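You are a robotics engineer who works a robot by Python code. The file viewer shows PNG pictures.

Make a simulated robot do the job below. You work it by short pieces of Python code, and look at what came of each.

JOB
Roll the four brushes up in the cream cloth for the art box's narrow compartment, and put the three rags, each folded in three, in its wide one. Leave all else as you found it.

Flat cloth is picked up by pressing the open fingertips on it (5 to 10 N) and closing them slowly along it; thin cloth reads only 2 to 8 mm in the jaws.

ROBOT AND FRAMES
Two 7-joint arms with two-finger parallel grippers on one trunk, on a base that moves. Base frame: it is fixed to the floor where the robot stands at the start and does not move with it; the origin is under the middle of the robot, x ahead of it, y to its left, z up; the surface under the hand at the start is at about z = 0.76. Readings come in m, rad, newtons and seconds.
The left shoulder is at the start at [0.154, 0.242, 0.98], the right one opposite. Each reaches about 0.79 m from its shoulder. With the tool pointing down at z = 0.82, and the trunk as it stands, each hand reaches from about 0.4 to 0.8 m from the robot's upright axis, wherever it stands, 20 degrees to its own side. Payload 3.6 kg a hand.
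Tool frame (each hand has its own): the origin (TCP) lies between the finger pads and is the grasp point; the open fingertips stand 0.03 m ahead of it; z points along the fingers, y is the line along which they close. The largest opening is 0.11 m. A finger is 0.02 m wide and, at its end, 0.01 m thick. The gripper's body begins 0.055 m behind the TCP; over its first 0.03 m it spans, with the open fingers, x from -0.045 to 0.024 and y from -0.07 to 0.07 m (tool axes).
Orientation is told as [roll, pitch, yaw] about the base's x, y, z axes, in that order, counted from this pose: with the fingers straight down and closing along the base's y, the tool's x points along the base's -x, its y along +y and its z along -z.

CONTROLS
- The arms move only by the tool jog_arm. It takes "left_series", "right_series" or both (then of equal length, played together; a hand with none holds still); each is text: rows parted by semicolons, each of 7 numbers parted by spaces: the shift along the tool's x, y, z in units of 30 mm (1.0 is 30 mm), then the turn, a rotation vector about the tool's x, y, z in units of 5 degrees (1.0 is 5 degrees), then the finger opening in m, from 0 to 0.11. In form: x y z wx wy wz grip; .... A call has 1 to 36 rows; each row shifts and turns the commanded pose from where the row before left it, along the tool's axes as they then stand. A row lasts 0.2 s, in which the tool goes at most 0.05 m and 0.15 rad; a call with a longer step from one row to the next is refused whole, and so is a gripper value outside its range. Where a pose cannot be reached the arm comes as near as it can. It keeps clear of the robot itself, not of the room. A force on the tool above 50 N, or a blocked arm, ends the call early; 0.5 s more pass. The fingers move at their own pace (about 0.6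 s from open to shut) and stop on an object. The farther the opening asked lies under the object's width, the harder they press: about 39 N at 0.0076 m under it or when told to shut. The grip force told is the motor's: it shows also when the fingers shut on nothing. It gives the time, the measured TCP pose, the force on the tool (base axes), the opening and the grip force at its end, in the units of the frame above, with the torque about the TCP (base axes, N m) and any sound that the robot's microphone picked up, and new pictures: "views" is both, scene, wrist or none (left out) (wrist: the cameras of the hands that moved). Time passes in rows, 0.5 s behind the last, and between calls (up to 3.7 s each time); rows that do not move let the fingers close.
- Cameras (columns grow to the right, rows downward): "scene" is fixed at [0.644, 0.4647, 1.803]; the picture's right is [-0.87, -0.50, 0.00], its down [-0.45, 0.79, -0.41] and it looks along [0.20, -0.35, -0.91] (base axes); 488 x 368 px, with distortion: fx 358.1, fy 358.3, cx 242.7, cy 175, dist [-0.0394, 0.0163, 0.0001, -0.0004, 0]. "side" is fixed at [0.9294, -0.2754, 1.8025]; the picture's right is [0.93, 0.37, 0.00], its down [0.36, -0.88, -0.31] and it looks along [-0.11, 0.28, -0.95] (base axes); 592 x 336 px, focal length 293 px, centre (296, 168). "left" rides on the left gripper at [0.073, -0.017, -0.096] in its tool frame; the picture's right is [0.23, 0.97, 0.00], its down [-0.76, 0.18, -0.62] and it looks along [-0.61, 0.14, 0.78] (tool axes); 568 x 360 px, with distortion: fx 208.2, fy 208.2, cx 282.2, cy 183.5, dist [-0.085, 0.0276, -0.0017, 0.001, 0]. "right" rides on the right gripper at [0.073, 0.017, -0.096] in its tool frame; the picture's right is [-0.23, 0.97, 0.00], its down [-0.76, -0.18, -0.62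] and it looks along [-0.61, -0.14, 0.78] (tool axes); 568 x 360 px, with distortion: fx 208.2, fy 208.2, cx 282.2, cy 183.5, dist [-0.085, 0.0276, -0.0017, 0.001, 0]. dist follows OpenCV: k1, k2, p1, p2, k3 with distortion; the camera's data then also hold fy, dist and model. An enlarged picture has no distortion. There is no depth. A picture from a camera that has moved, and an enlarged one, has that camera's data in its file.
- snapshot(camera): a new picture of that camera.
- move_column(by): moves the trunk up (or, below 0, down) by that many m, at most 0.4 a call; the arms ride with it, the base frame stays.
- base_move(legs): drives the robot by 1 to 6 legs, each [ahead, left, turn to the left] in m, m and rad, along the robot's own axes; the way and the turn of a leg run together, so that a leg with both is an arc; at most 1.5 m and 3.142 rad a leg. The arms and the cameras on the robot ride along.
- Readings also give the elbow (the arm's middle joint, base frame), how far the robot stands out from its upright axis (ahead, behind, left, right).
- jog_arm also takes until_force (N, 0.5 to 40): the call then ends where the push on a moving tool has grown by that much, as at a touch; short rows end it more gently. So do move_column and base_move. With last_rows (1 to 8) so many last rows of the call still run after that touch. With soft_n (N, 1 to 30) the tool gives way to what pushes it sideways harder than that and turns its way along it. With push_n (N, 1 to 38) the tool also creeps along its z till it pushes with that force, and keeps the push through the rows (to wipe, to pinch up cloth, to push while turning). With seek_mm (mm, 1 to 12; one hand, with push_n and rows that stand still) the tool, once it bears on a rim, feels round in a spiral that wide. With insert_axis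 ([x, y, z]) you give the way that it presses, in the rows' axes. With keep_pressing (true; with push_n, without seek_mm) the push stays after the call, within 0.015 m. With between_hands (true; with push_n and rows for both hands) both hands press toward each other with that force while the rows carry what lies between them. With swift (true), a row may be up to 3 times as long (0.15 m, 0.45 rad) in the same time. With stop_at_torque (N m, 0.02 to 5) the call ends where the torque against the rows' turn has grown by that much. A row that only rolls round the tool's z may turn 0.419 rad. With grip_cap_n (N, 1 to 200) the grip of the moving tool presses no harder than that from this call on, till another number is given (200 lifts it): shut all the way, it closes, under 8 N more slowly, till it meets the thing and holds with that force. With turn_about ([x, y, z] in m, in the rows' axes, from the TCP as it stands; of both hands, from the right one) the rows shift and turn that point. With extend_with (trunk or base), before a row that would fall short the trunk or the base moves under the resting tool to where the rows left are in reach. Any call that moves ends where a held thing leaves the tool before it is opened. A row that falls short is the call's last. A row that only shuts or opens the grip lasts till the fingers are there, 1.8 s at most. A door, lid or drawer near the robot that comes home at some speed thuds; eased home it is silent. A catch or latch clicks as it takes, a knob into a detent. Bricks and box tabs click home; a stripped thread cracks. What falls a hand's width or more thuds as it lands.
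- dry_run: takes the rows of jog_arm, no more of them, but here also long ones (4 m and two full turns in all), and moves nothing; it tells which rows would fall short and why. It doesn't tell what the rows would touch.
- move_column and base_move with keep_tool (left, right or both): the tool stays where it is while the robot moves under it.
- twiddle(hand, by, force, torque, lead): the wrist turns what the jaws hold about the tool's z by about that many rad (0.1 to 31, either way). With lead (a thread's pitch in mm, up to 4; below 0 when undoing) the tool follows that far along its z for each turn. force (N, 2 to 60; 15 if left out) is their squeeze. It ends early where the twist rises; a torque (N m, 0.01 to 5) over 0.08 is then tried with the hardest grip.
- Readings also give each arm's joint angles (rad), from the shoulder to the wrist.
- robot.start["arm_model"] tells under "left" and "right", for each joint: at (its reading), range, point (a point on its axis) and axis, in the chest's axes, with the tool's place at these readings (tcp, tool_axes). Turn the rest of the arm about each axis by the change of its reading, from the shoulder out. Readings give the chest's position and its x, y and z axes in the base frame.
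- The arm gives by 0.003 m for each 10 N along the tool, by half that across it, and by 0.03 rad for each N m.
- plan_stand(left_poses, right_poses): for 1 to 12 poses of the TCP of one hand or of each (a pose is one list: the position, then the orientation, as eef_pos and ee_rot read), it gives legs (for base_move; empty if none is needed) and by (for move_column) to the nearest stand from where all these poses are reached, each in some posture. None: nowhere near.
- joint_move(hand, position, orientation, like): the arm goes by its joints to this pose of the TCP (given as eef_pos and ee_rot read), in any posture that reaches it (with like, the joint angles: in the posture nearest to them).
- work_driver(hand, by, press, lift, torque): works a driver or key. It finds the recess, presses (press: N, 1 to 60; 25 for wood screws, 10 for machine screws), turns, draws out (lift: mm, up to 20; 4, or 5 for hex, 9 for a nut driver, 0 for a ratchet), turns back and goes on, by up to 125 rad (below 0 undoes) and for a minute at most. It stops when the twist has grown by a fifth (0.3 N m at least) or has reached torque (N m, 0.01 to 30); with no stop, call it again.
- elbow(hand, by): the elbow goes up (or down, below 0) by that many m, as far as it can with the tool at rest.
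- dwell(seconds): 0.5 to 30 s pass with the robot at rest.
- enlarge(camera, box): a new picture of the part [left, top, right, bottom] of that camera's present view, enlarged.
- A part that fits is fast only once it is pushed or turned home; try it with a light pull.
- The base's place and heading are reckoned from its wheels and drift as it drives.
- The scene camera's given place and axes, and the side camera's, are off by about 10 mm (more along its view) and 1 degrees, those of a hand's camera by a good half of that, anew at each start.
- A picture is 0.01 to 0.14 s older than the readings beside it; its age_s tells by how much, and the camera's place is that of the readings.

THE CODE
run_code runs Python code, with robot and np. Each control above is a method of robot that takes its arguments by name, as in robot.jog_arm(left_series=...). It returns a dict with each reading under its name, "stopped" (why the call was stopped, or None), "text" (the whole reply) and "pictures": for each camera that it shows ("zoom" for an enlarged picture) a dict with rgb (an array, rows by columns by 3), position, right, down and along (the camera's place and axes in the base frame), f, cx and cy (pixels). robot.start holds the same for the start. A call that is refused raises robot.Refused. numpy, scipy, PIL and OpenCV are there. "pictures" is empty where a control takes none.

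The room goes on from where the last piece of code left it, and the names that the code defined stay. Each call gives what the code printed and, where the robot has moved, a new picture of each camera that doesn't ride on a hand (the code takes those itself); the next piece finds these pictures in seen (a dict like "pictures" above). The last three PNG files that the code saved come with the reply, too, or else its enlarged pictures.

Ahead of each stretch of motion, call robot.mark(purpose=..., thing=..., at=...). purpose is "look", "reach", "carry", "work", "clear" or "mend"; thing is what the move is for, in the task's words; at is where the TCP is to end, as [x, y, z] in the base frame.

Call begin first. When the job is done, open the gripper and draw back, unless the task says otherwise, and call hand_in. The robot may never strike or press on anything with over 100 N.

Request:
begin()

```text
The code runs in /workdir/runs/start0.
time_s: 0.0
left_eef_pos: [0.5175, 0.1767, 0.9418]
left_ee_rot: [-0.004, 0.007, 0.009]
left_contact_force: [0.0, 0.0, 0.0]
left_moment: [0.0, 0.0, 0.0]
left_gripper_width: 0.1099
left_grasp_force: 0.1
left_joint angles: [2.363, 0.733, -1.583, 1.89, 2.681, -2.129, 1.925]
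left_elbow: [0.3849, 0.4289, 1.079]
right_eef_pos: [0.4684, -0.2576, 0.9938]
right_ee_rot: [0.0, 0.0, -0.001]
right_contact_force: [0.0, 0.0, 0.0]
right_moment: [0.0, 0.0, 0.0]
right_gripper_width: 0.1099
right_grasp_force: 0.0
right_joint angles: [2.543, 0.988, -1.581, 1.998, -1.951, 2.368, -2.943]
right_elbow: [0.3179, -0.4861, 1.0891]
trunk travel left (down, up): [-0.101, 0.662]
robot x, y, heading: [-0.001, -0.0006, -0.0]
stands out: [0.57, 0.27, 0.49, 0.55]
chest position: [0.1363, -0.0, 0.9876]
chest axes: [[0.926, 0.0, -0.3774], [0.0, 1.0, 0.0], [0.3774, 0.0, 0.926]]
at 0 s; pictures: scene, side
```

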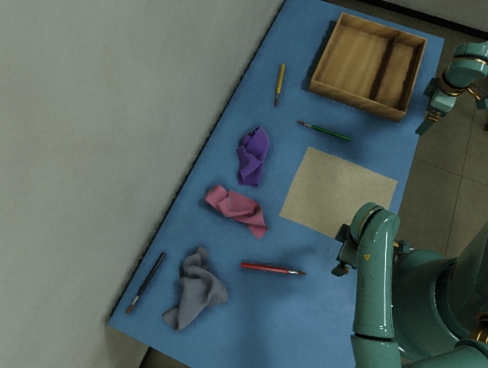

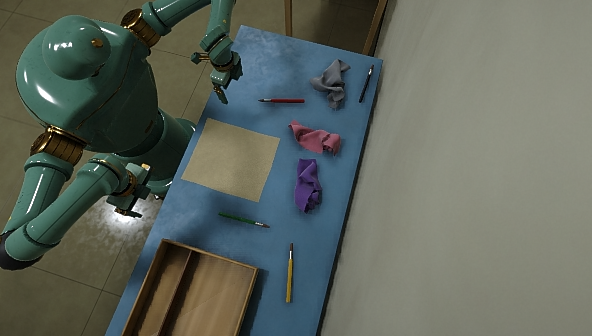

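```python
import cv2, json
from PIL import Image
print(robot.start.keys())
for k,v in robot.start['pictures'].items():
    print(k,{a:b for a,b in v.items() if a!='rgb'})
def sv(p,name):
    Image.fromarray(np.asarray(p['rgb']).astype(np.uint8)).save(name)
r=robot.enlarge(camera='scene',box=[260,0,460,150]); z1=r['pictures']['zoom']; sv(z1,'a.png'); print(z1['rgb'].shape, {a:b for a,b in z1.items() if a!='rgb'})
r=robot.enlarge(camera='scene',box=[190,110,420,280]); z2=r['pictures']['zoom']; sv(z2,'b.png')
r=robot.enlarge(camera='scene',box=[100,200,330,368]); z3=r['pictures']['zoom']; sv(z3,'c.png')
print(r['text'])
print(robot.start['arm_model'])
```

```text
dict_keys(['stopped', 'text', 'time_s', 'left_eef_pos', 'left_ee_rot', 'left_contact_force', 'left_moment', 'left_gripper_width', 'left_grasp_force', 'left_joint angles', 'left_elbow', 'right_eef_pos', 'right_ee_rot', 'right_contact_force', 'right_moment', 'right_gripper_width', 'right_grasp_force', 'right_joint angles', 'right_elbow', 'trunk travel left (down, up)', 'robot x, y, heading', 'stands out', 'chest position', 'chest axes', 'pictures', 'arm_model'])
scene {'position': array([0.644 , 0.4647, 1.803 ]), 'right': array([-0.8687, -0.4954,  0.    ]), 'down': array([-0.4528,  0.7941, -0.4054]), 'along': array([ 0.2008, -0.3522, -0.9141]), 'f': 358.1, 'cx': 242.7, 'cy': 175.0, 'fy': 358.3, 'dist': array([-0.0394,  0.0163,  0.0001, -0.0004,  0.    ]), 'model': 'radial', 'age_s': 0.037}
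right {'position': array([ 0.3946, -0.2399,  1.0898]), 'right': array([ 2.307e-01,  9.730e-01, -6.000e-04]), 'down': array([ 0.7611, -0.1802,  0.6231]), 'along': array([ 0.6062, -0.1442, -0.7821]), 'f': 208.2, 'cx': 282.2, 'cy': 183.5, 'fy': 208.2, 'dist': array([-0.085 ,  0.0276, -0.0017,  0.001 ,  0.    ]), 'model': 'radial', 'age_s': 0.03}
left {'position': array([0.4452, 0.1593, 1.0375]), 'right': array([-0.2339,  0.9723, -0.0019]), 'down': array([0.7638, 0.1849, 0.6185]), 'along': array([ 0.6016,  0.1432, -0.7858]), 'f': 208.2, 'cx': 282.2, 'cy': 183.5, 'fy': 208.2, 'dist': array([-0.085 ,  0.0276, -0.0017,  0.001 ,  0.    ]), 'model': 'radial', 'age_s': 0.052}
side {'position': array([ 0.9294, -0.2754,  1.8025]), 'right': array([0.9275, 0.3739, 0.    ]), 'down': array([ 0.3559, -0.8827, -0.3069]), 'along': array([-0.1148,  0.2846, -0.9517]), 'f': 293.3, 'cx': 296.0, 'cy': 168.0, 'age_s': 0.033}
(372, 488, 3) {'position': array([0.644 , 0.4647, 1.803 ]), 'right': array([-0.8687, -0.4954,  0.    ]), 'down': array([-0.4528,  0.7941, -0.4054]), 'along': array([ 0.2008, -0.3522, -0.9141]), 'f': 855.4, 'cx': -41.5, 'cy': 429.0, 'age_s': 0.037}
2.09 times; it has an f, cx and cy of its own
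{'left': {'at': [2.36248, 0.73374, -1.58284, 1.88984, 2.68152, -2.13017, 1.9258], 'range': [[-1.15192, 2.96706], [-0.40143, 2.56563], [-2.56563, 2.56563], [0.03491, 2.51327], [-2.86234, 2.86234], [-2.86234, 2.86234], [-3.00197, 3.00197]], 'point': [[0.0192, 0.1737, 0.0001], [0.0192, 0.2417, 0.0001], [0.068, 0.3044, 0.0496], [0.1958, 0.429, 0.1787], [0.2415, 0.3564, 0.2233], [0.2984, 0.1772, 0.278], [0.3189, 0.177, 0.2269]], 'axis': [[0.0, -1.0, 0.0], [-0.7121, 0.0, 0.7021], [-0.5214, -0.6696, -0.5289], [0.7064, 0.0089, -0.7078], [-0.2909, 0.9152, -0.2789], [-0.9417, 0.2959, 0.1601], [-0.3724, 0.003, 0.9281]], 'slides': [False, False, False, False, False, False, False], 'tcp': [0.3692, 0.1766, 0.1016], 'tool_axes': [[-0.928, -0.0081, -0.3724], [-0.0064, 1.0, -0.0058], [0.3724, -0.003, -0.9281]]}, 'right': {'at': [2.54225, 0.98733, -1.58074, 1.99788, -1.95215, 2.36771, -2.9421], 'range': [[-1.15192, 2.96706], [-0.40143, 2.56563], [-2.56563, 2.56563], [0.03491, 2.51327], [-2.86234, 2.86234], [-2.86234, 2.86234], [-3.00197, 3.00197]], 'point': [[0.0192, -0.1736, 0.0001], [0.0192, -0.2417, 0.0001], [0.0482, -0.3198, 0.0427], [0.13, -0.486, 0.162], [0.1723, -0.4234, 0.2223], [0.2324, -0.2575, 0.3073], [0.2531, -0.2575, 0.2564]], 'axis': [[0.0, -1.0, 0.0], [0.8262, 0.0, -0.5634], [0.3104, -0.8346, 0.4551], [-0.8214, 0.0055, 0.5703], [0.3069, 0.8471, 0.4338], [0.0318, 0.849, -0.5274], [0.3774, -0.0003, -0.926]], 'slides': [False, False, False, False, False, False, False], 'tcp': [0.3041, -0.2576, 0.1313], 'tool_axes': [[-0.926, 0.0023, -0.3774], [0.0022, 1.0, 0.0006], [0.3774, -0.0003, -0.926]]}}
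at 0 s; pictures: a.png, b.png, c.png
```

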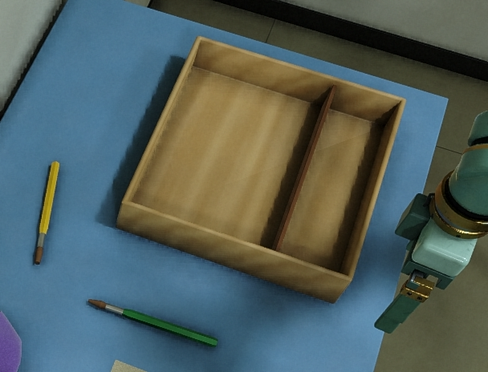

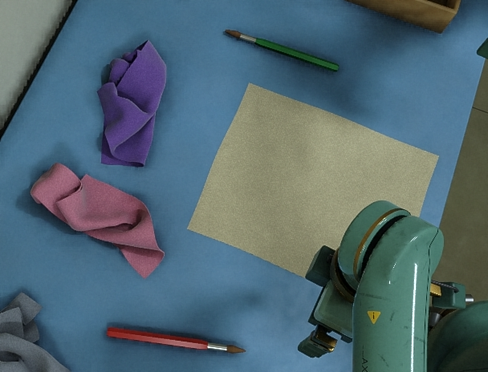

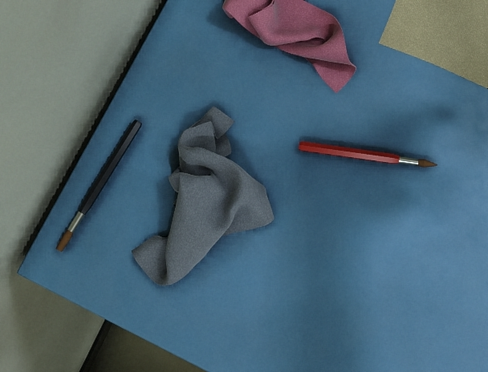

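```python
def proj(p,X):
    X=np.asarray(X,float); d=X-np.asarray(p['position'])
    x=d@np.asarray(p['right']); y=d@np.asarray(p['down']); z=d@np.asarray(p['along'])
    z=np.where(z<1e-3,1e-3,z)
    x=x/z;y=y/z
    if 'dist' in p and p['dist'] is not None:
        k1,k2,p1,p2,k3=p['dist']; r2=x*x+y*y
        s=1+k1*r2+k2*r2*r2+k3*r2**3
        x,y=x*s+2*p1*x*y+p2*(r2+2*x*x), y*s+p1*(r2+2*y*y)+2*p2*x*y
    return np.stack([p['f']*x+p['cx'],p.get('fy',p['f'])*y+p['cy']],-1)
def ray(p,u,v):
    x=(u-p['cx'])/p['f']; y=(v-p['cy'])/p.get('fy',p['f'])
    if 'dist' in p and p['dist'] is not None:
        K=np.eye(3)
        q=cv2.undistortPointsIter(np.array([[[x,y]]],float),K,np.asarray(p['dist'],float),None,None,(3,50,1e-9))[0,0]; x,y=q
    d=x*np.asarray(p['right'])+y*np.asarray(p['down'])+np.asarray(p['along'])
    return d/np.linalg.norm(d)
def onz(p,u,v,z=0.76):
    d=ray(p,u,v); o=np.asarray(p['position']); return o+d*(z-o[2])/d[2]
def tri(obs):
    A=np.zeros((3,3));b=np.zeros(3)
    for p,u,v in obs:
        d=ray(p,u,v); M=np.eye(3)-np.outer(d,d); A+=M; b+=M@np.asarray(p['position'])
    X=np.linalg.solve(A,b)
    return X,[float(np.linalg.norm(np.cross(X-p['position'],ray(p,u,v)))) for p,u,v in obs]
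def ortho(p,x0,x1,y0,y1,z=0.76,res=0.001,grid=0.05,gain=1.0):
    # x up, y left
    xs=np.arange(x1,x0,-res); ys=np.arange(y1,y0,-res)
    X,Y=np.meshgrid(xs,ys,indexing='ij')
    uv=proj(p,np.stack([X,Y,np.full_like(X,z)],-1)).astype(np.float32)
    im=cv2.remap(np.asarray(p['rgb']).astype(np.uint8),uv[...,0],uv[...,1],cv2.INTER_CUBIC)
    im=np.clip(im*gain,0,255).astype(np.uint8).copy()
    if grid:
        ov=im.copy()
        for gx in np.arange(np.ceil(x0/grid)*grid,x1,grid):
            r_=int(round((x1-gx)/res)); cv2.line(ov,(0,r_),(im.shape[1],r_),(255,255,255),1)
        for gy in np.arange(np.ceil(y0/grid)*grid,y1,grid):
            c_=int(round((y1-gy)/res)); cv2.line(ov,(c_,0),(c_,im.shape[0]),(255,255,255),1)
        im=cv2.addWeighted(im,0.8,ov,0.2,0)
        for gx in np.arange(np.ceil(x0/grid)*grid,x1,grid):
            r_=int(round((x1-gx)/res)); cv2.putText(im,'%.2f'%gx,(0,r_-2),0,0.35,(255,255,0),1)
        for gy in np.arange(np.ceil(y0/grid)*grid,y1,grid):
            c_=int(round((y1-gy)/res)); cv2.putText(im,'%.2f'%gy,(c_-14,10),0,0.35,(255,255,0),1)
    return im
def save(im,n): Image.fromarray(im).save(n)
P0=robot.start['pictures']
save(ortho(P0['scene'],0.3,1.2,-0.75,0.8,res=0.0012,gain=1.3),'a.png')
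save(ortho(P0['side'],0.3,1.2,-0.75,0.8,res=0.0012,gain=1.3),'b.png')
save(np.hstack([P0['left']['rgb'],P0['right']['rgb']]).astype(np.uint8),'c.png')
```

```text
at 0 s; pictures: a.png, b.png, c.png
```

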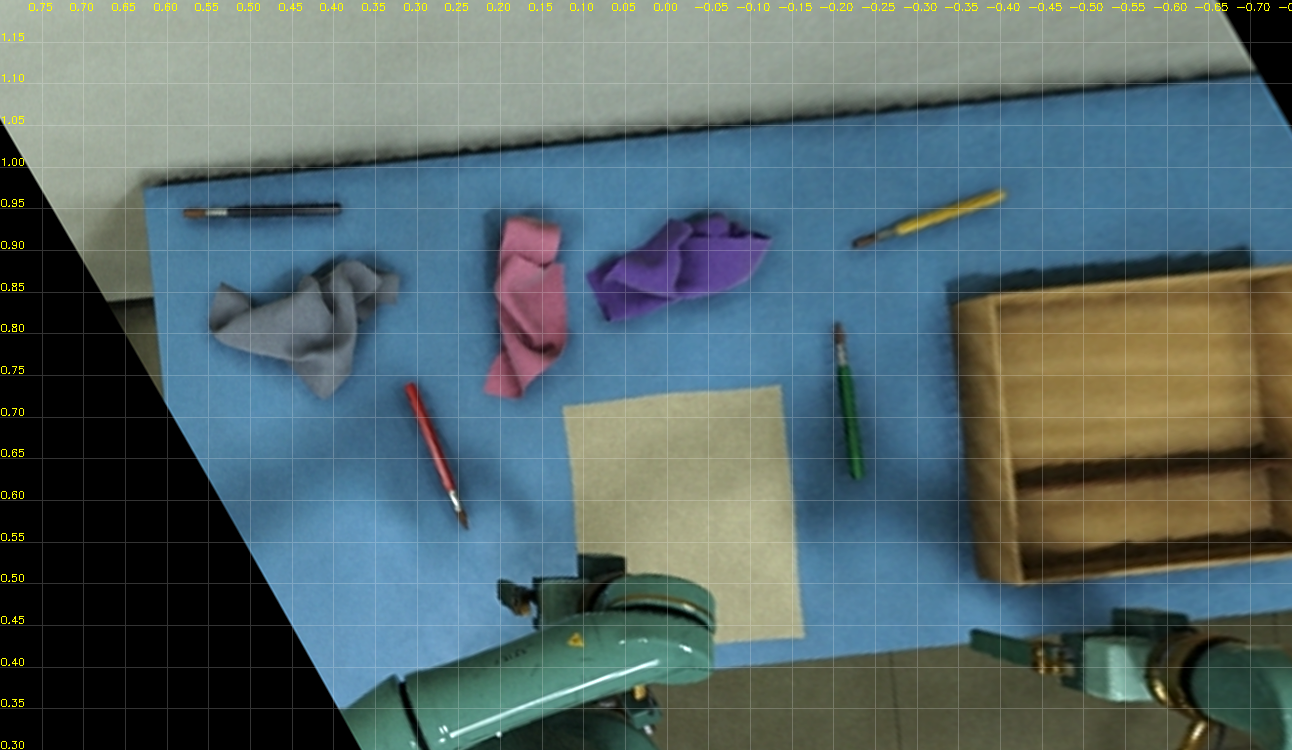

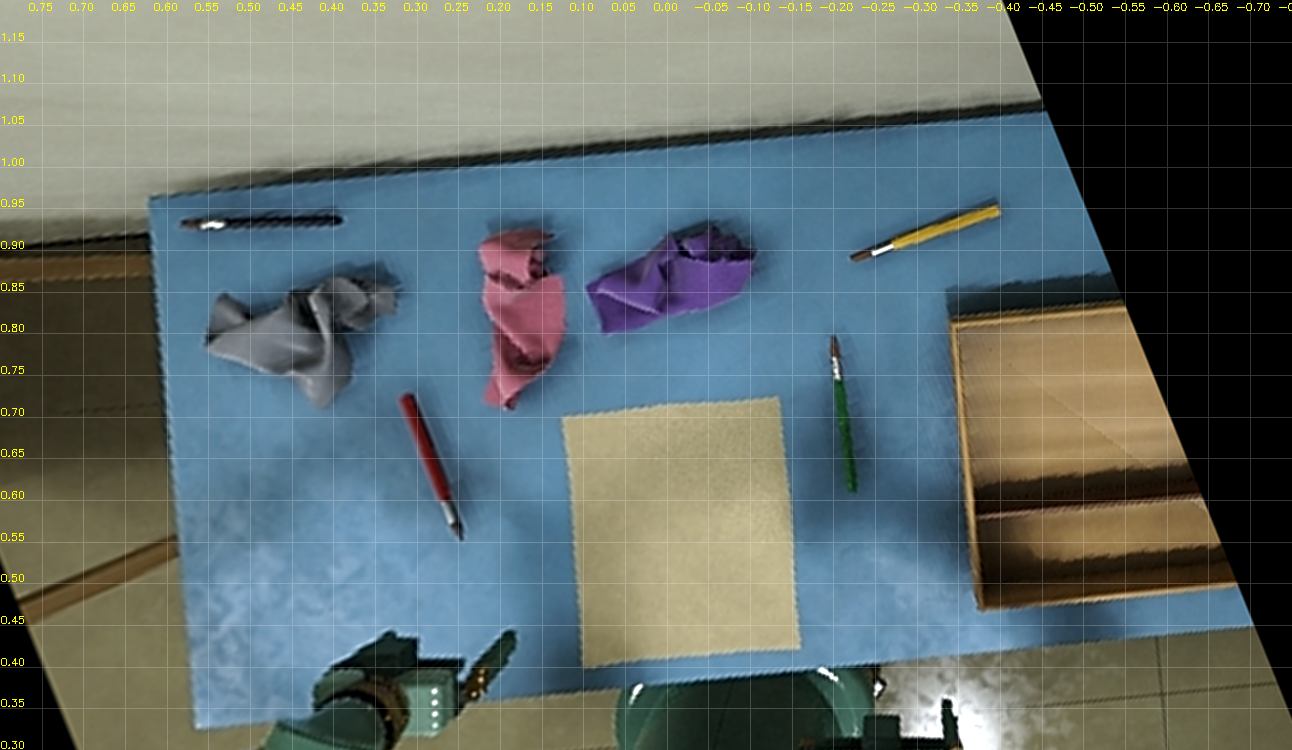

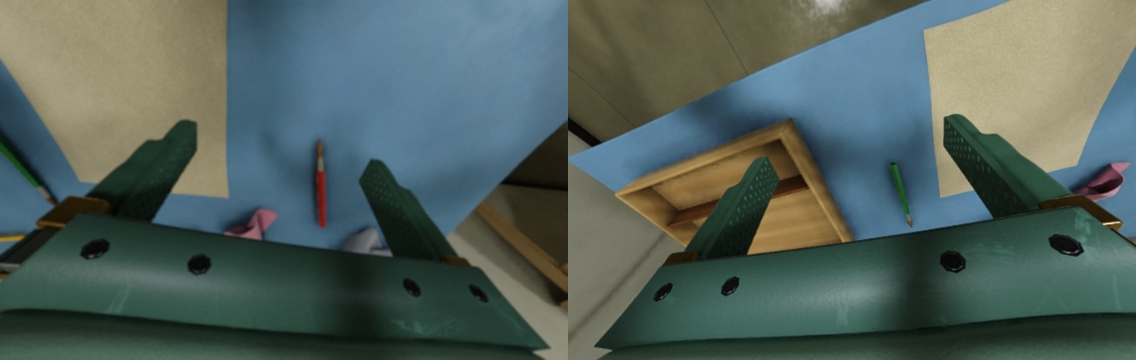

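```python
def zoom_at(cam,X,half,p=None):
    p=p or P0[cam]
    uv=proj(p,X); H,W=p['rgb'].shape[:2]
    hw=half; hh=half*H/W
    box=[int(max(0,uv[0]-hw)),int(max(0,uv[1]-hh)),int(min(W,uv[0]+hw)),int(min(H,uv[1]+hh))]
    return robot.enlarge(camera=cam,box=box)['pictures']['zoom']
def gam(im,g=0.75): return (255*(np.asarray(im)/255.)**g).astype(np.uint8)
for n,c in zip('abc',[(0.81,0.44),(0.82,0.17),(0.87,-0.01)]):
    a=zoom_at('scene',[*c,0.77],62); b=zoom_at('side',[*c,0.77],62)
    w=0.14
    ia=ortho(a,c[0]-w,c[0]+w,c[1]-w,c[1]+w,z=0.77,res=0.00042); ib=ortho(b,c[0]-w,c[0]+w,c[1]-w,c[1]+w,z=0.77,res=0.00042)
    save(gam(np.hstack([ia,ib])),n+'.png')
```

```text
at 0 s; pictures: a.png, b.png, c.png
```

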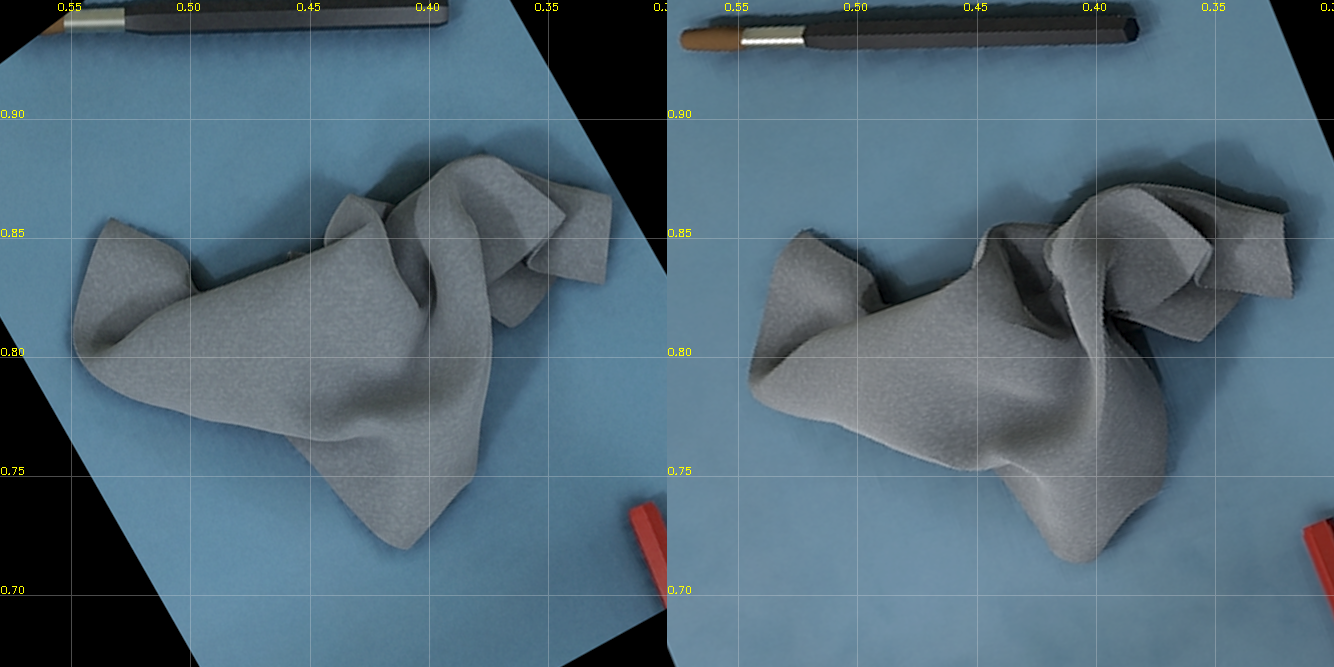

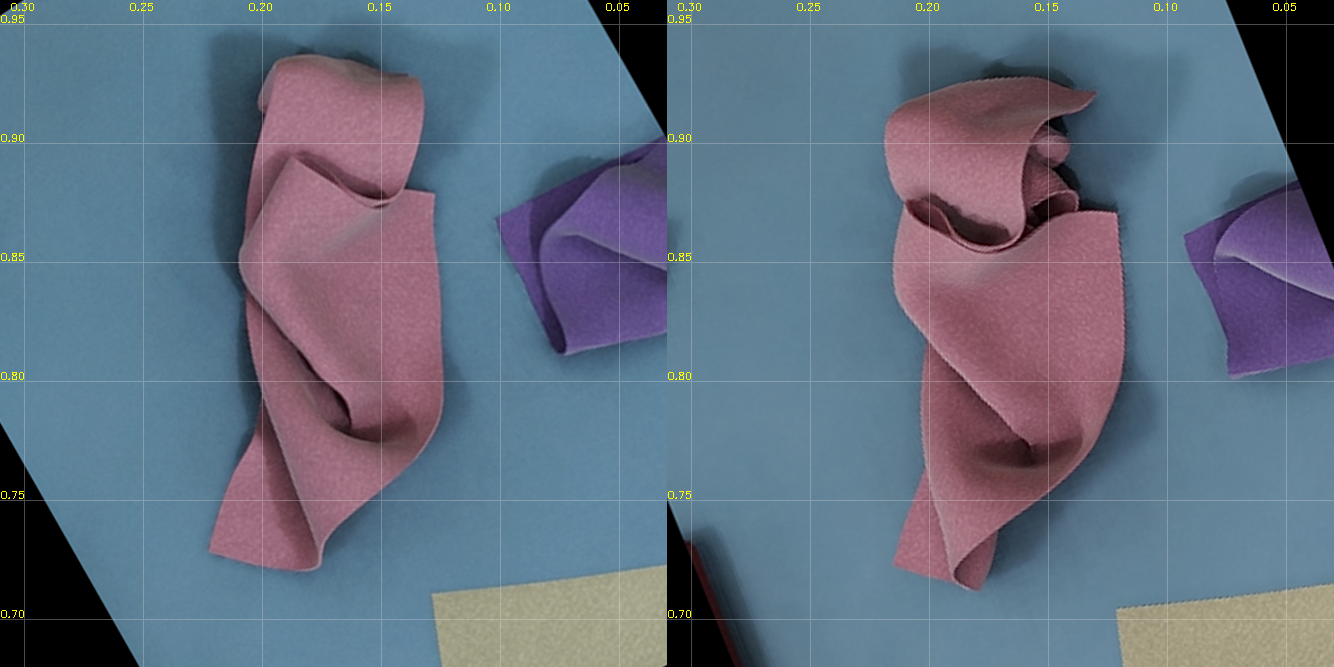

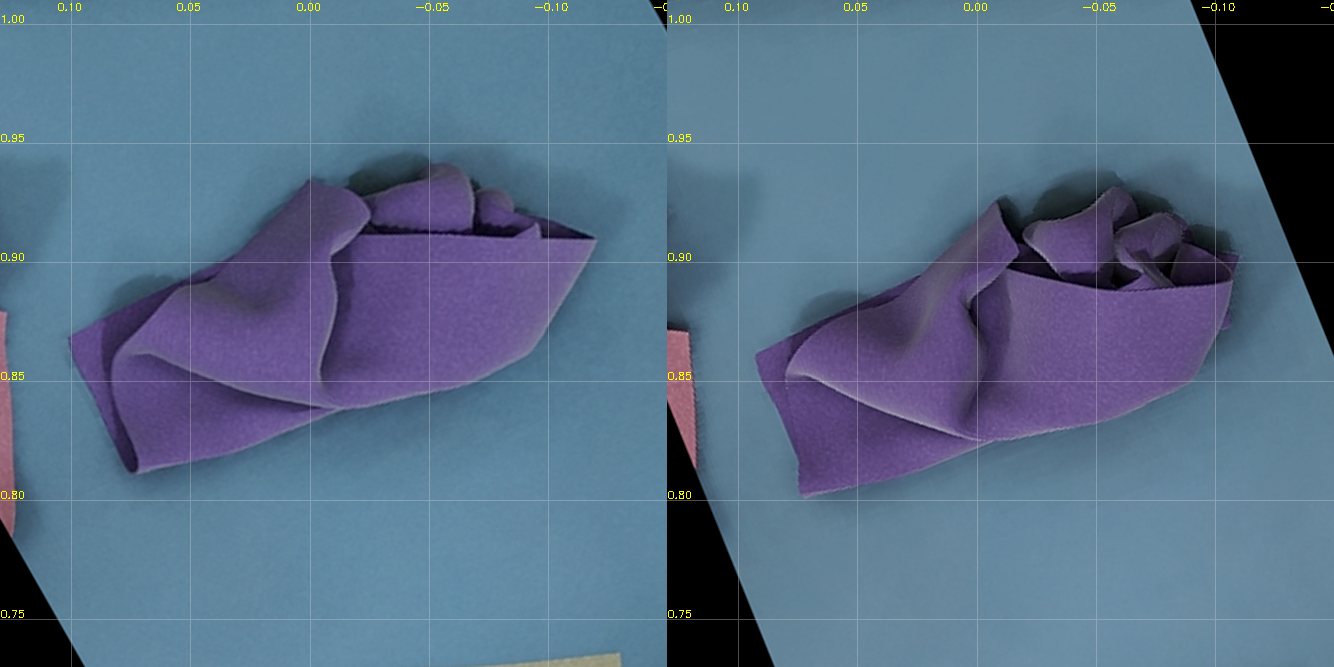

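```python
from scipy.spatial.transform import Rotation as Rot
R0=np.diag([-1.,1,-1])
def RfromE(e): return Rot.from_euler('xyz',e).as_matrix()@R0
def EfromR(R): return Rot.from_matrix(R@R0.T).as_euler('xyz')
S=robot.start
def pose(h,s=None):
    s=s or S
    return np.array(s[h+'_eef_pos'],float),RfromE(s[h+'_ee_rot'])
Z={}
ims=[]
for h in ['left','right']:
    p,R=pose(h); row=[]
    for cam in ['scene','side']:
        z=zoom_at(cam,p,50); Z[h,cam]=z
        im=gam(z['rgb']).copy()
        for s in (-1,1):
            uv=proj(z,p+R@np.array([0,s*0.06,0.03])); cv2.circle(im,tuple(int(round(a)) for a in uv),3,(255,0,0),1); print(h,cam,s,uv)
        im=cv2.copyMakeBorder(im,0,380-im.shape[0],0,600-im.shape[1],0)
        row.append(im)
    ims.append(np.hstack(row))
save(np.vstack(ims),'a.png')
zl=robot.enlarge(camera='left',box=[0,90,400,260])['pictures']['zoom']; zr=robot.enlarge(camera='right',box=[280,0,568,240])['pictures']['zoom']
sv(zl,'b.png'); sv(zr,'c.png')
print(robot.dry_run(left_series='-10 0 5 0 0 0 0.05')['text'])
```

```text
left scene -1 [275.60873771 100.41304495]
left scene 1 [185.57714317 303.27218774]
left side -1 [263.30078278 283.54342068]
left side 1 [349.63716608 119.78118794]
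right scene -1 [249.36357024 145.07894257]
right scene 1 [184.70140245 297.15220622]
right side -1 [266.49039337 298.52759369]
right side 1 [391.27282043  78.35732839]
left hand would fall short: row 1 (row 1: the arm is stretched; short by 0.071 m and 0.0 rad; no clear posture reaches the last pose from here; it does with the base 0.2 m ahead and 0.0 to the left; with extend_with the robot looks for a place from which the rows are in reach)
at 0 s; pictures: scene, side, a.png, b.png, c.png
```

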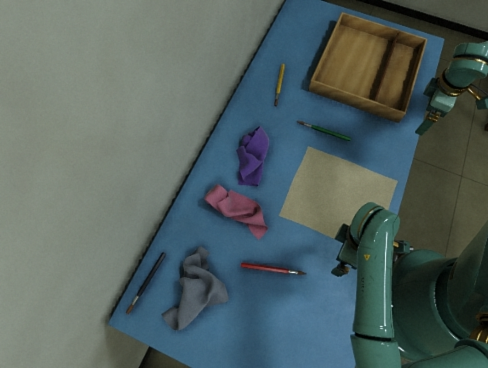

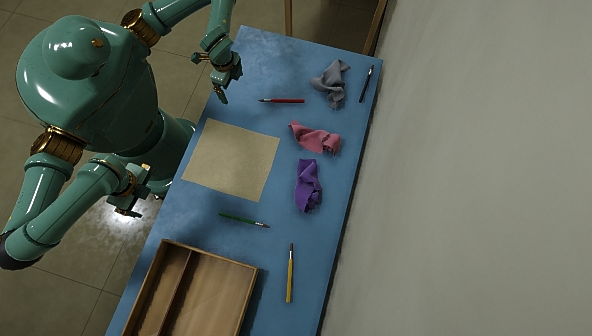

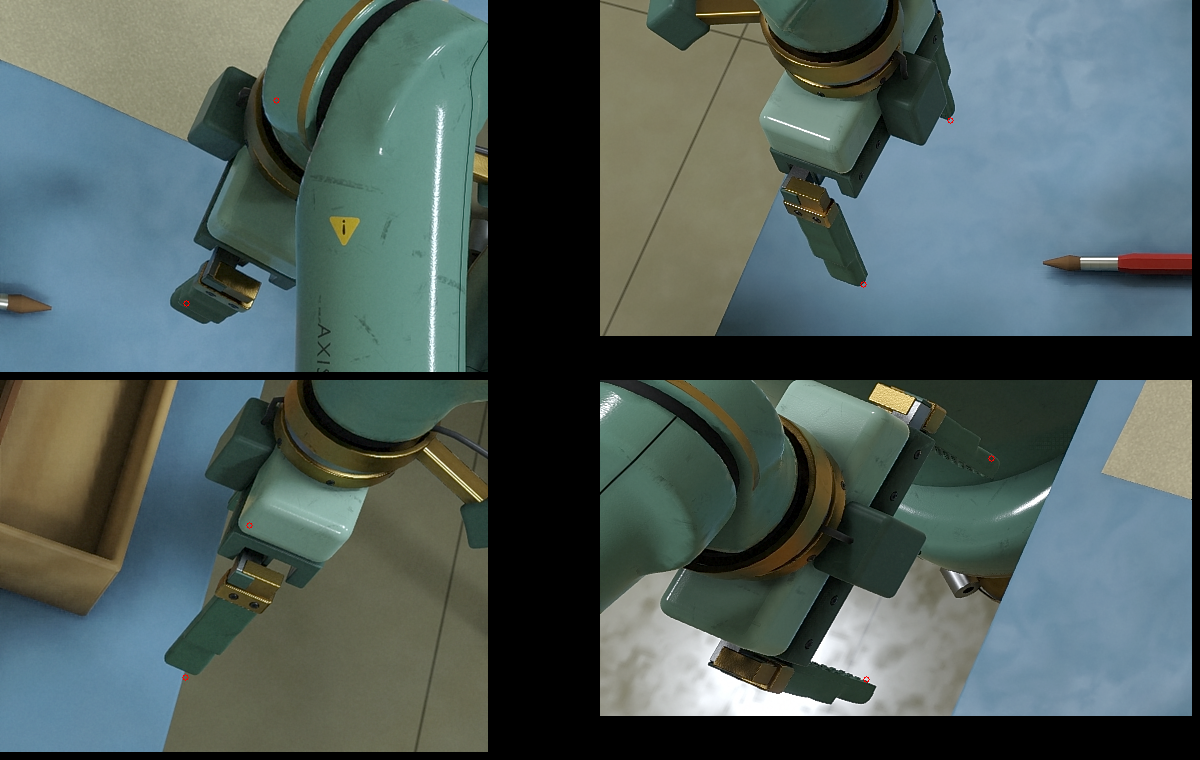

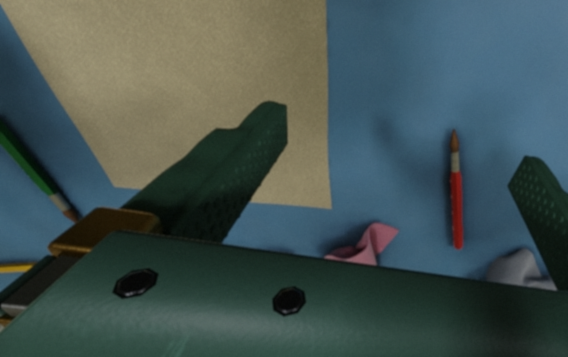

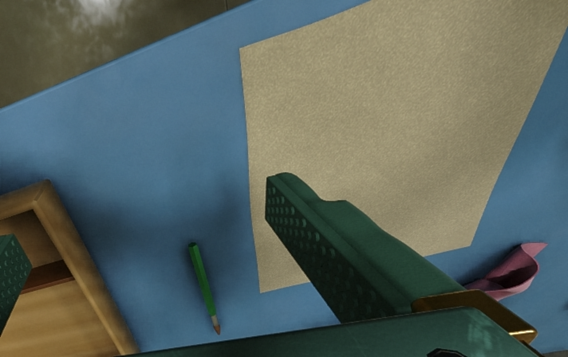

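```python
def pair(c,w,z=0.76,res=None,half=None,name='a.png',grid=0.05,wy=None,g=0.75):
    wy=wy or w
    res=res or max(w,wy)*2/660
    half=half or max(50,max(w,wy)*480)
    a=zoom_at('scene',[*c,z],half); b=zoom_at('side',[*c,z],half*1.1)
    ia=ortho(a,c[0]-w,c[0]+w,c[1]-wy,c[1]+wy,z=z,res=res,grid=grid); ib=ortho(b,c[0]-w,c[0]+w,c[1]-wy,c[1]+wy,z=z,res=res,grid=grid)
    save(gam(np.hstack([ia,ib]),g),name); return a,b
F={}
pts={'cFL':(0.707,0.125),'cFR':(0.73,-0.135),'cNR':(0.428,-0.16),'cNL':(0.40,0.10),'redT':(0.558,0.243),'redE':(0.733,0.308),'grT':(0.803,-0.203),'grE':(0.618,-0.225),'yT':(0.897,-0.222),'yE':(0.958,-0.40),'dT':(0.937,0.578),'dE':(0.942,0.388)}
tiles=[]
for k,c in pts.items():
    row=[]
    for cam in ['scene','side']:
        z=zoom_at(cam,[*c,0.76],50); F[k,cam]=z
        im=gam(ortho(z,c[0]-0.03,c[0]+0.03,c[1]-0.03,c[1]+0.03,z=0.76,res=0.0003,grid=0))[:200,:200].copy()
        cv2.putText(im,k+' '+cam,(2,12),0,0.4,(255,255,0),1)
        row.append(im)
    tiles.append(np.hstack(row))
save(np.vstack([np.hstack(tiles[i*3:i*3+3]) for i in range(4)]),'a.png')
zb=robot.enlarge(camera='scene',box=[295,5,440,130])['pictures']['zoom']; save(cv2.resize(gam(zb['rgb']),None,fx=2,fy=2,interpolation=cv2.INTER_CUBIC),'b.png')
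zb2=robot.enlarge(camera='side',box=[110,225,290,336])['pictures']['zoom']; save(cv2.resize(gam(zb2['rgb']),None,fx=2,fy=2,interpolation=cv2.INTER_CUBIC),'c.png')
```

```text
at 0 s; pictures: a.png, b.png, c.png
```

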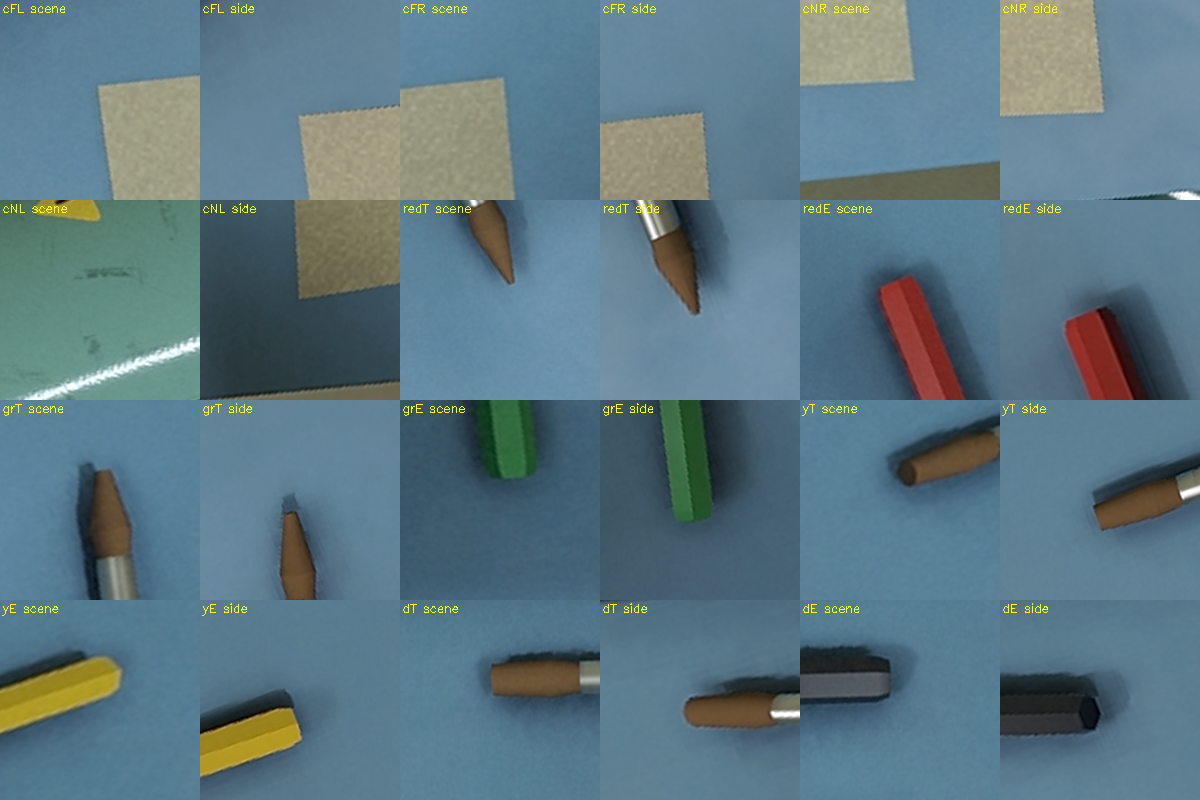

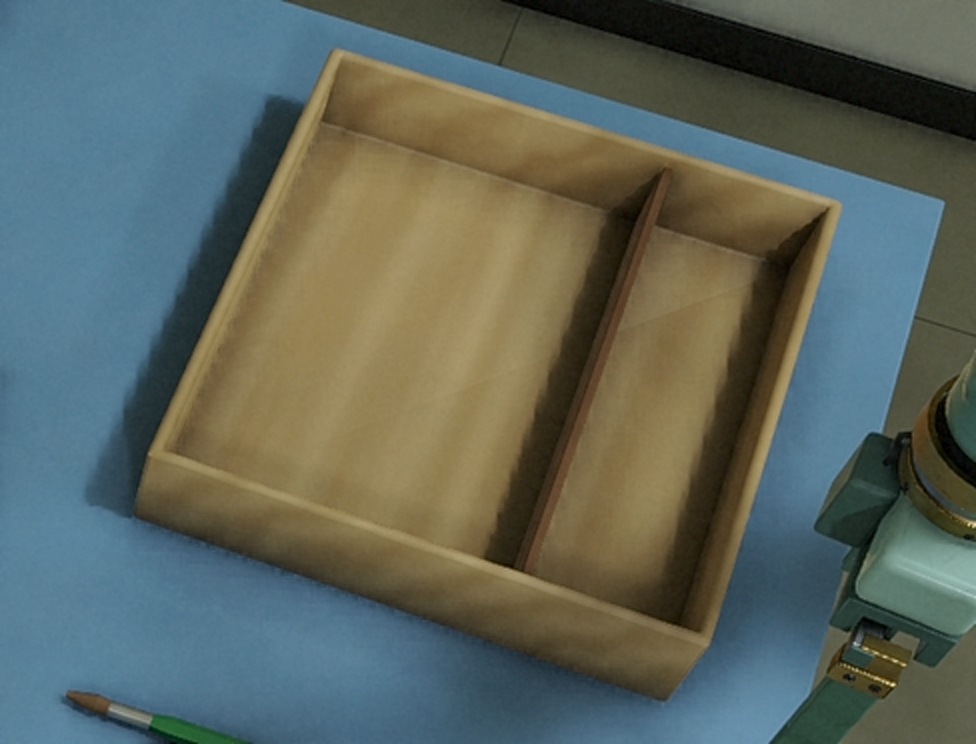

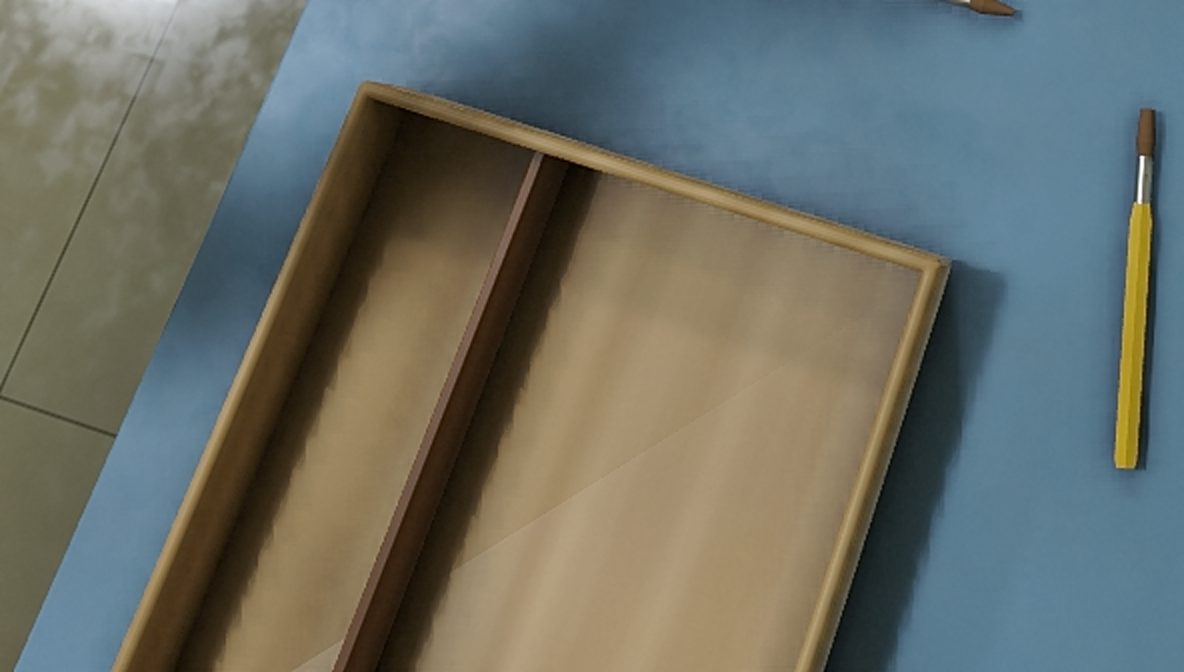

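```python
from scipy.optimize import least_squares
T={'cFL':((98,86),(99,116)),'cFR':((103,77),(103,112)),'cNR':((114,80),(104,112)),'cNL':(None,(99,99)),'redT':((112,84),(96,114)),'redE':((96,82),(89,114)),'grT':((104,70),(91,112)),'grE':((110,72),(93,116)),'yT':((106,73),(97,118)),'yE':((117,72),(96,124)),'dT':((92,80),(86,112)),'dE':((87,79),(90,114))}
OBS=[] # name, cam, pic, uv, sigma(rad)
for k,(a,b) in T.items():
    for cam,t in (('scene',a),('side',b)):
        if t is None: continue
        c=pts[k]; X=[c[0]+0.03-t[1]*0.0003,c[1]+0.03-t[0]*0.0003,0.76]
        OBS.append((k,cam,F[k,cam],proj(F[k,cam],X),0.0007))
for k,uv in {'cFR':(114,186),'cFL':(332,209),'redT':(454,129),'redE':(459,246)}.items(): OBS.append((k,'left',zl,np.array(uv,float),0.004))
for k,uv in {'cNR':(240,48),'cFR':(260,293),'cFL':(471,246),'grE':(193,245),'grT':(219,334)}.items(): OBS.append((k,'right',zr,np.array(uv,float),0.004))
for k,uv in {'bFL':(150,455),'bNL':(709,641),'bNR':(841,204),'bFR':(333,48),'b0FL':(136,515),'b0NL':(667,700)}.items(): OBS.append((k,'scene',zb,np.array(uv)/2.,0.001))
for k,uv in {'bNL':(364,84),'bFL':(949,261)}.items(): OBS.append((k,'side',zb2,np.array(uv)/2.,0.001))
KN=[] # known points
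pl,Rl=pose('left'); pr,Rr=pose('right')
KN.append((pl+Rl@[0,-0.06,0.03],'side',Z['left','side'],np.array([256,281.]),0.004))
KN.append((pl+Rl@[0,0.06,0.03],'side',Z['left','side'],np.array([345,113.]),0.005))
KN.append((pl+Rl@[0,0.06,0.03],'scene',Z['left','scene'],np.array([185,298.]),0.005))
KN.append((pr+Rr@[0,0.06,0.03],'scene',Z['right','scene'],np.array([181,281.]),0.004))
KN.append((pr+Rr@[0,-0.06,0.03],'side',Z['right','side'],np.array([270,311.]),0.004))
KN.append((pr+Rr@[0,0.06,0.03],'side',Z['right','side'],np.array([392,86.]),0.005))
cams=['scene','side','left','right']
def corr(p,c):
    q=dict(p); Rc=Rot.from_rotvec(c[3:]).as_matrix()
    q['position']=np.asarray(p['position'])+c[:3]
    for k in ('right','down','along'): q[k]=Rc@np.asarray(p[k])
    return q
names=sorted({o[0] for o in OBS})
def unpack(x):
    C={c:x[i*6:i*6+6] for i,c in enumerate(cams)}; zt,hb=x[24:26]; Pn={}
    for i,n in enumerate(names):
        dz=0.002 if n[0]=='c' else (0 if n.startswith('b0') else (hb if n[0]=='b' else 0.006))
        Pn[n]=np.array([x[26+2*i],x[27+2*i],zt+dz])
    return C,zt,hb,Pn
def resid(x):
    C,zt,hb,Pn=unpack(x); r=[]
    for n,cam,p,uv,s in OBS: r+=list((proj(corr(p,C[cam]),Pn[n])-uv)/p['f']/s)
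    for X,cam,p,uv,s in KN: r+=list((proj(corr(p,C[cam]),X)-uv)/p['f']/s)
    for c in cams:
        k=1 if c in('scene','side') else 0.6
        r+=list(C[c][:3]/(0.008*k))+list(C[c][3:]/(0.012*k))
    r.append((zt-0.76)/0.006)
    r+=list((Pn['b0FL']-Pn['bFL'])[:2]/0.001)+list((Pn['b0NL']-Pn['bNL'])[:2]/0.001)
    return np.array(r)
x0=np.zeros(26+2*len(names)); x0[24]=0.76;x0[25]=0.07
for i,n in enumerate(names):
    o=[o for o in OBS if o[0]==n][0]; x0[26+2*i:28+2*i]=onz(o[2],*o[3],0.83 if n[0]=='b' and n[1]!='0' else 0.76)[:2]
sol=least_squares(resid,x0); CC,zt,hb,PN=unpack(sol.x)
np.set_printoptions(precision=4,suppress=True,linewidth=160)
print(CC,zt,hb,np.abs(sol.fun).max(),np.sqrt((sol.fun**2).mean()))
for n in names: print(n,PN[n])
for b in ['red','gr','y','d']:
    d=PN[b+'T']-PN[b+'E']; print(b,np.linalg.norm(d),np.degrees(np.arctan2(d[1],d[0])),(PN[b+'T']+PN[b+'E'])/2)
print('divider',onz(corr(zb,CC['scene']),525/2,570/2,zt+hb),onz(corr(zb,CC['scene']),667/2,170/2,zt+hb),onz(corr(zb2,CC['side']),538/2,152/2,zt+hb))
print(robot.plan_stand(left_poses=[[0.94,0.46,0.79,0,0,1.57]])['text'])
print(robot.plan_stand(right_poses=[[0.935,-0.33,0.79,0,0,-1.25]])['text'])
print(robot.plan_stand(left_poses=[[0.94,0.46,0.79,0,0,1.57],[0.5,0,0.79,0,0,1.57]],right_poses=[[0.935,-0.33,0.79,0,0,-1.25]])['text'])
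```

```text
{'scene': array([-0.0023, -0.0027, -0.0024,  0.0023,  0.0002, -0.0078]), 'side': array([-0.0083,  0.0083,  0.0068, -0.0068, -0.0099, -0.0032]), 'left': array([ 0.0007,  0.0013, -0.0034,  0.0033,  0.0013, -0.0025]), 'right': array([ 0.0063, -0.0053, -0.0074, -0.0071,  0.0008, -0.0068])} 0.7617340925116219 0.05851241817048459 3.0571001309674872 0.6732898271775314
b0FL [ 0.8233 -0.3349  0.7617]
b0NL [ 0.4965 -0.368   0.7617]
bFL [ 0.8246 -0.3341  0.8202]
bFR [ 0.8558 -0.687   0.8202]
bNL [ 0.4967 -0.368   0.8202]
bNR [ 0.5302 -0.7174  0.8202]
cFL [0.7057 0.1269 0.7637]
cFR [ 0.7288 -0.1335  0.7637]
cNL [0.4058 0.1016 0.7637]
cNR [ 0.4279 -0.1585  0.7637]
dE [0.942  0.3896 0.7677]
dT [0.9383 0.577  0.7677]
grE [ 0.6176 -0.2207  0.7677]
grT [ 0.8021 -0.1986  0.7677]
redE [0.7337 0.3098 0.7677]
redT [0.5598 0.2422 0.7677]
yE [ 0.9527 -0.3976  0.7677]
yT [ 0.894  -0.2193  0.7677]
red 0.186516927956367 -158.7540630832474 [0.6467 0.276  0.7677]
gr 0.1858553654905445 6.823850056912811 [ 0.7099 -0.2096  0.7677]
y 0.1876856181430971 108.21169864247834 [ 0.9233 -0.3085  0.7677]
d 0.18748125568188564 91.12367832681933 [0.9402 0.4833 0.7677]
divider [ 0.603  -0.3646  0.8202] [ 0.6332 -0.6919  0.8202] [ 0.6006 -0.3641  0.8202]
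legs: [[0.225, 0.225, 0.0], [0.0, 0.0, -0.524]]
by: 0.1
legs: [[0.3, -0.15, 0.0], [0.0, 0.0, 0.262]]
by: 0.1
legs: None
by: None
at 0 s; pictures: scene, side
```

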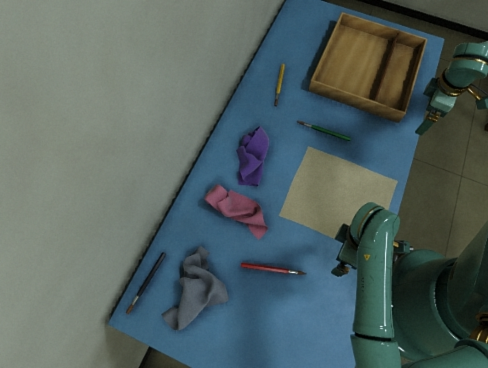

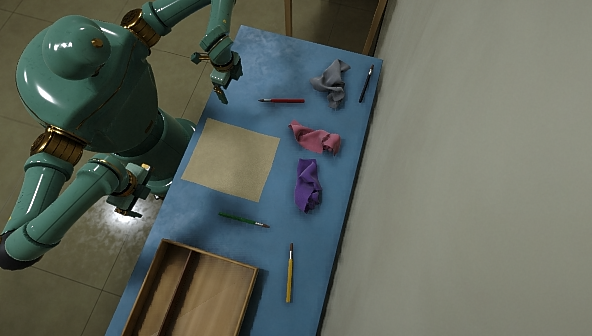

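```python
za=robot.enlarge(camera='scene',box=[340,200,488,368])['pictures']['zoom']; save(cv2.resize(gam(za['rgb'],0.55),None,fx=2,fy=2,interpolation=cv2.INTER_CUBIC),'a.png')
zc=robot.enlarge(camera='side',box=[0,0,260,230])['pictures']['zoom']; save(cv2.resize(gam(zc['rgb'],0.55),None,fx=2,fy=2,interpolation=cv2.INTER_CUBIC),'b.png')
print(za['rgb'].shape,zc['rgb'].shape)
```

```text
(372, 488, 3) (336, 592, 3)
at 0 s; pictures: a.png, b.png
```

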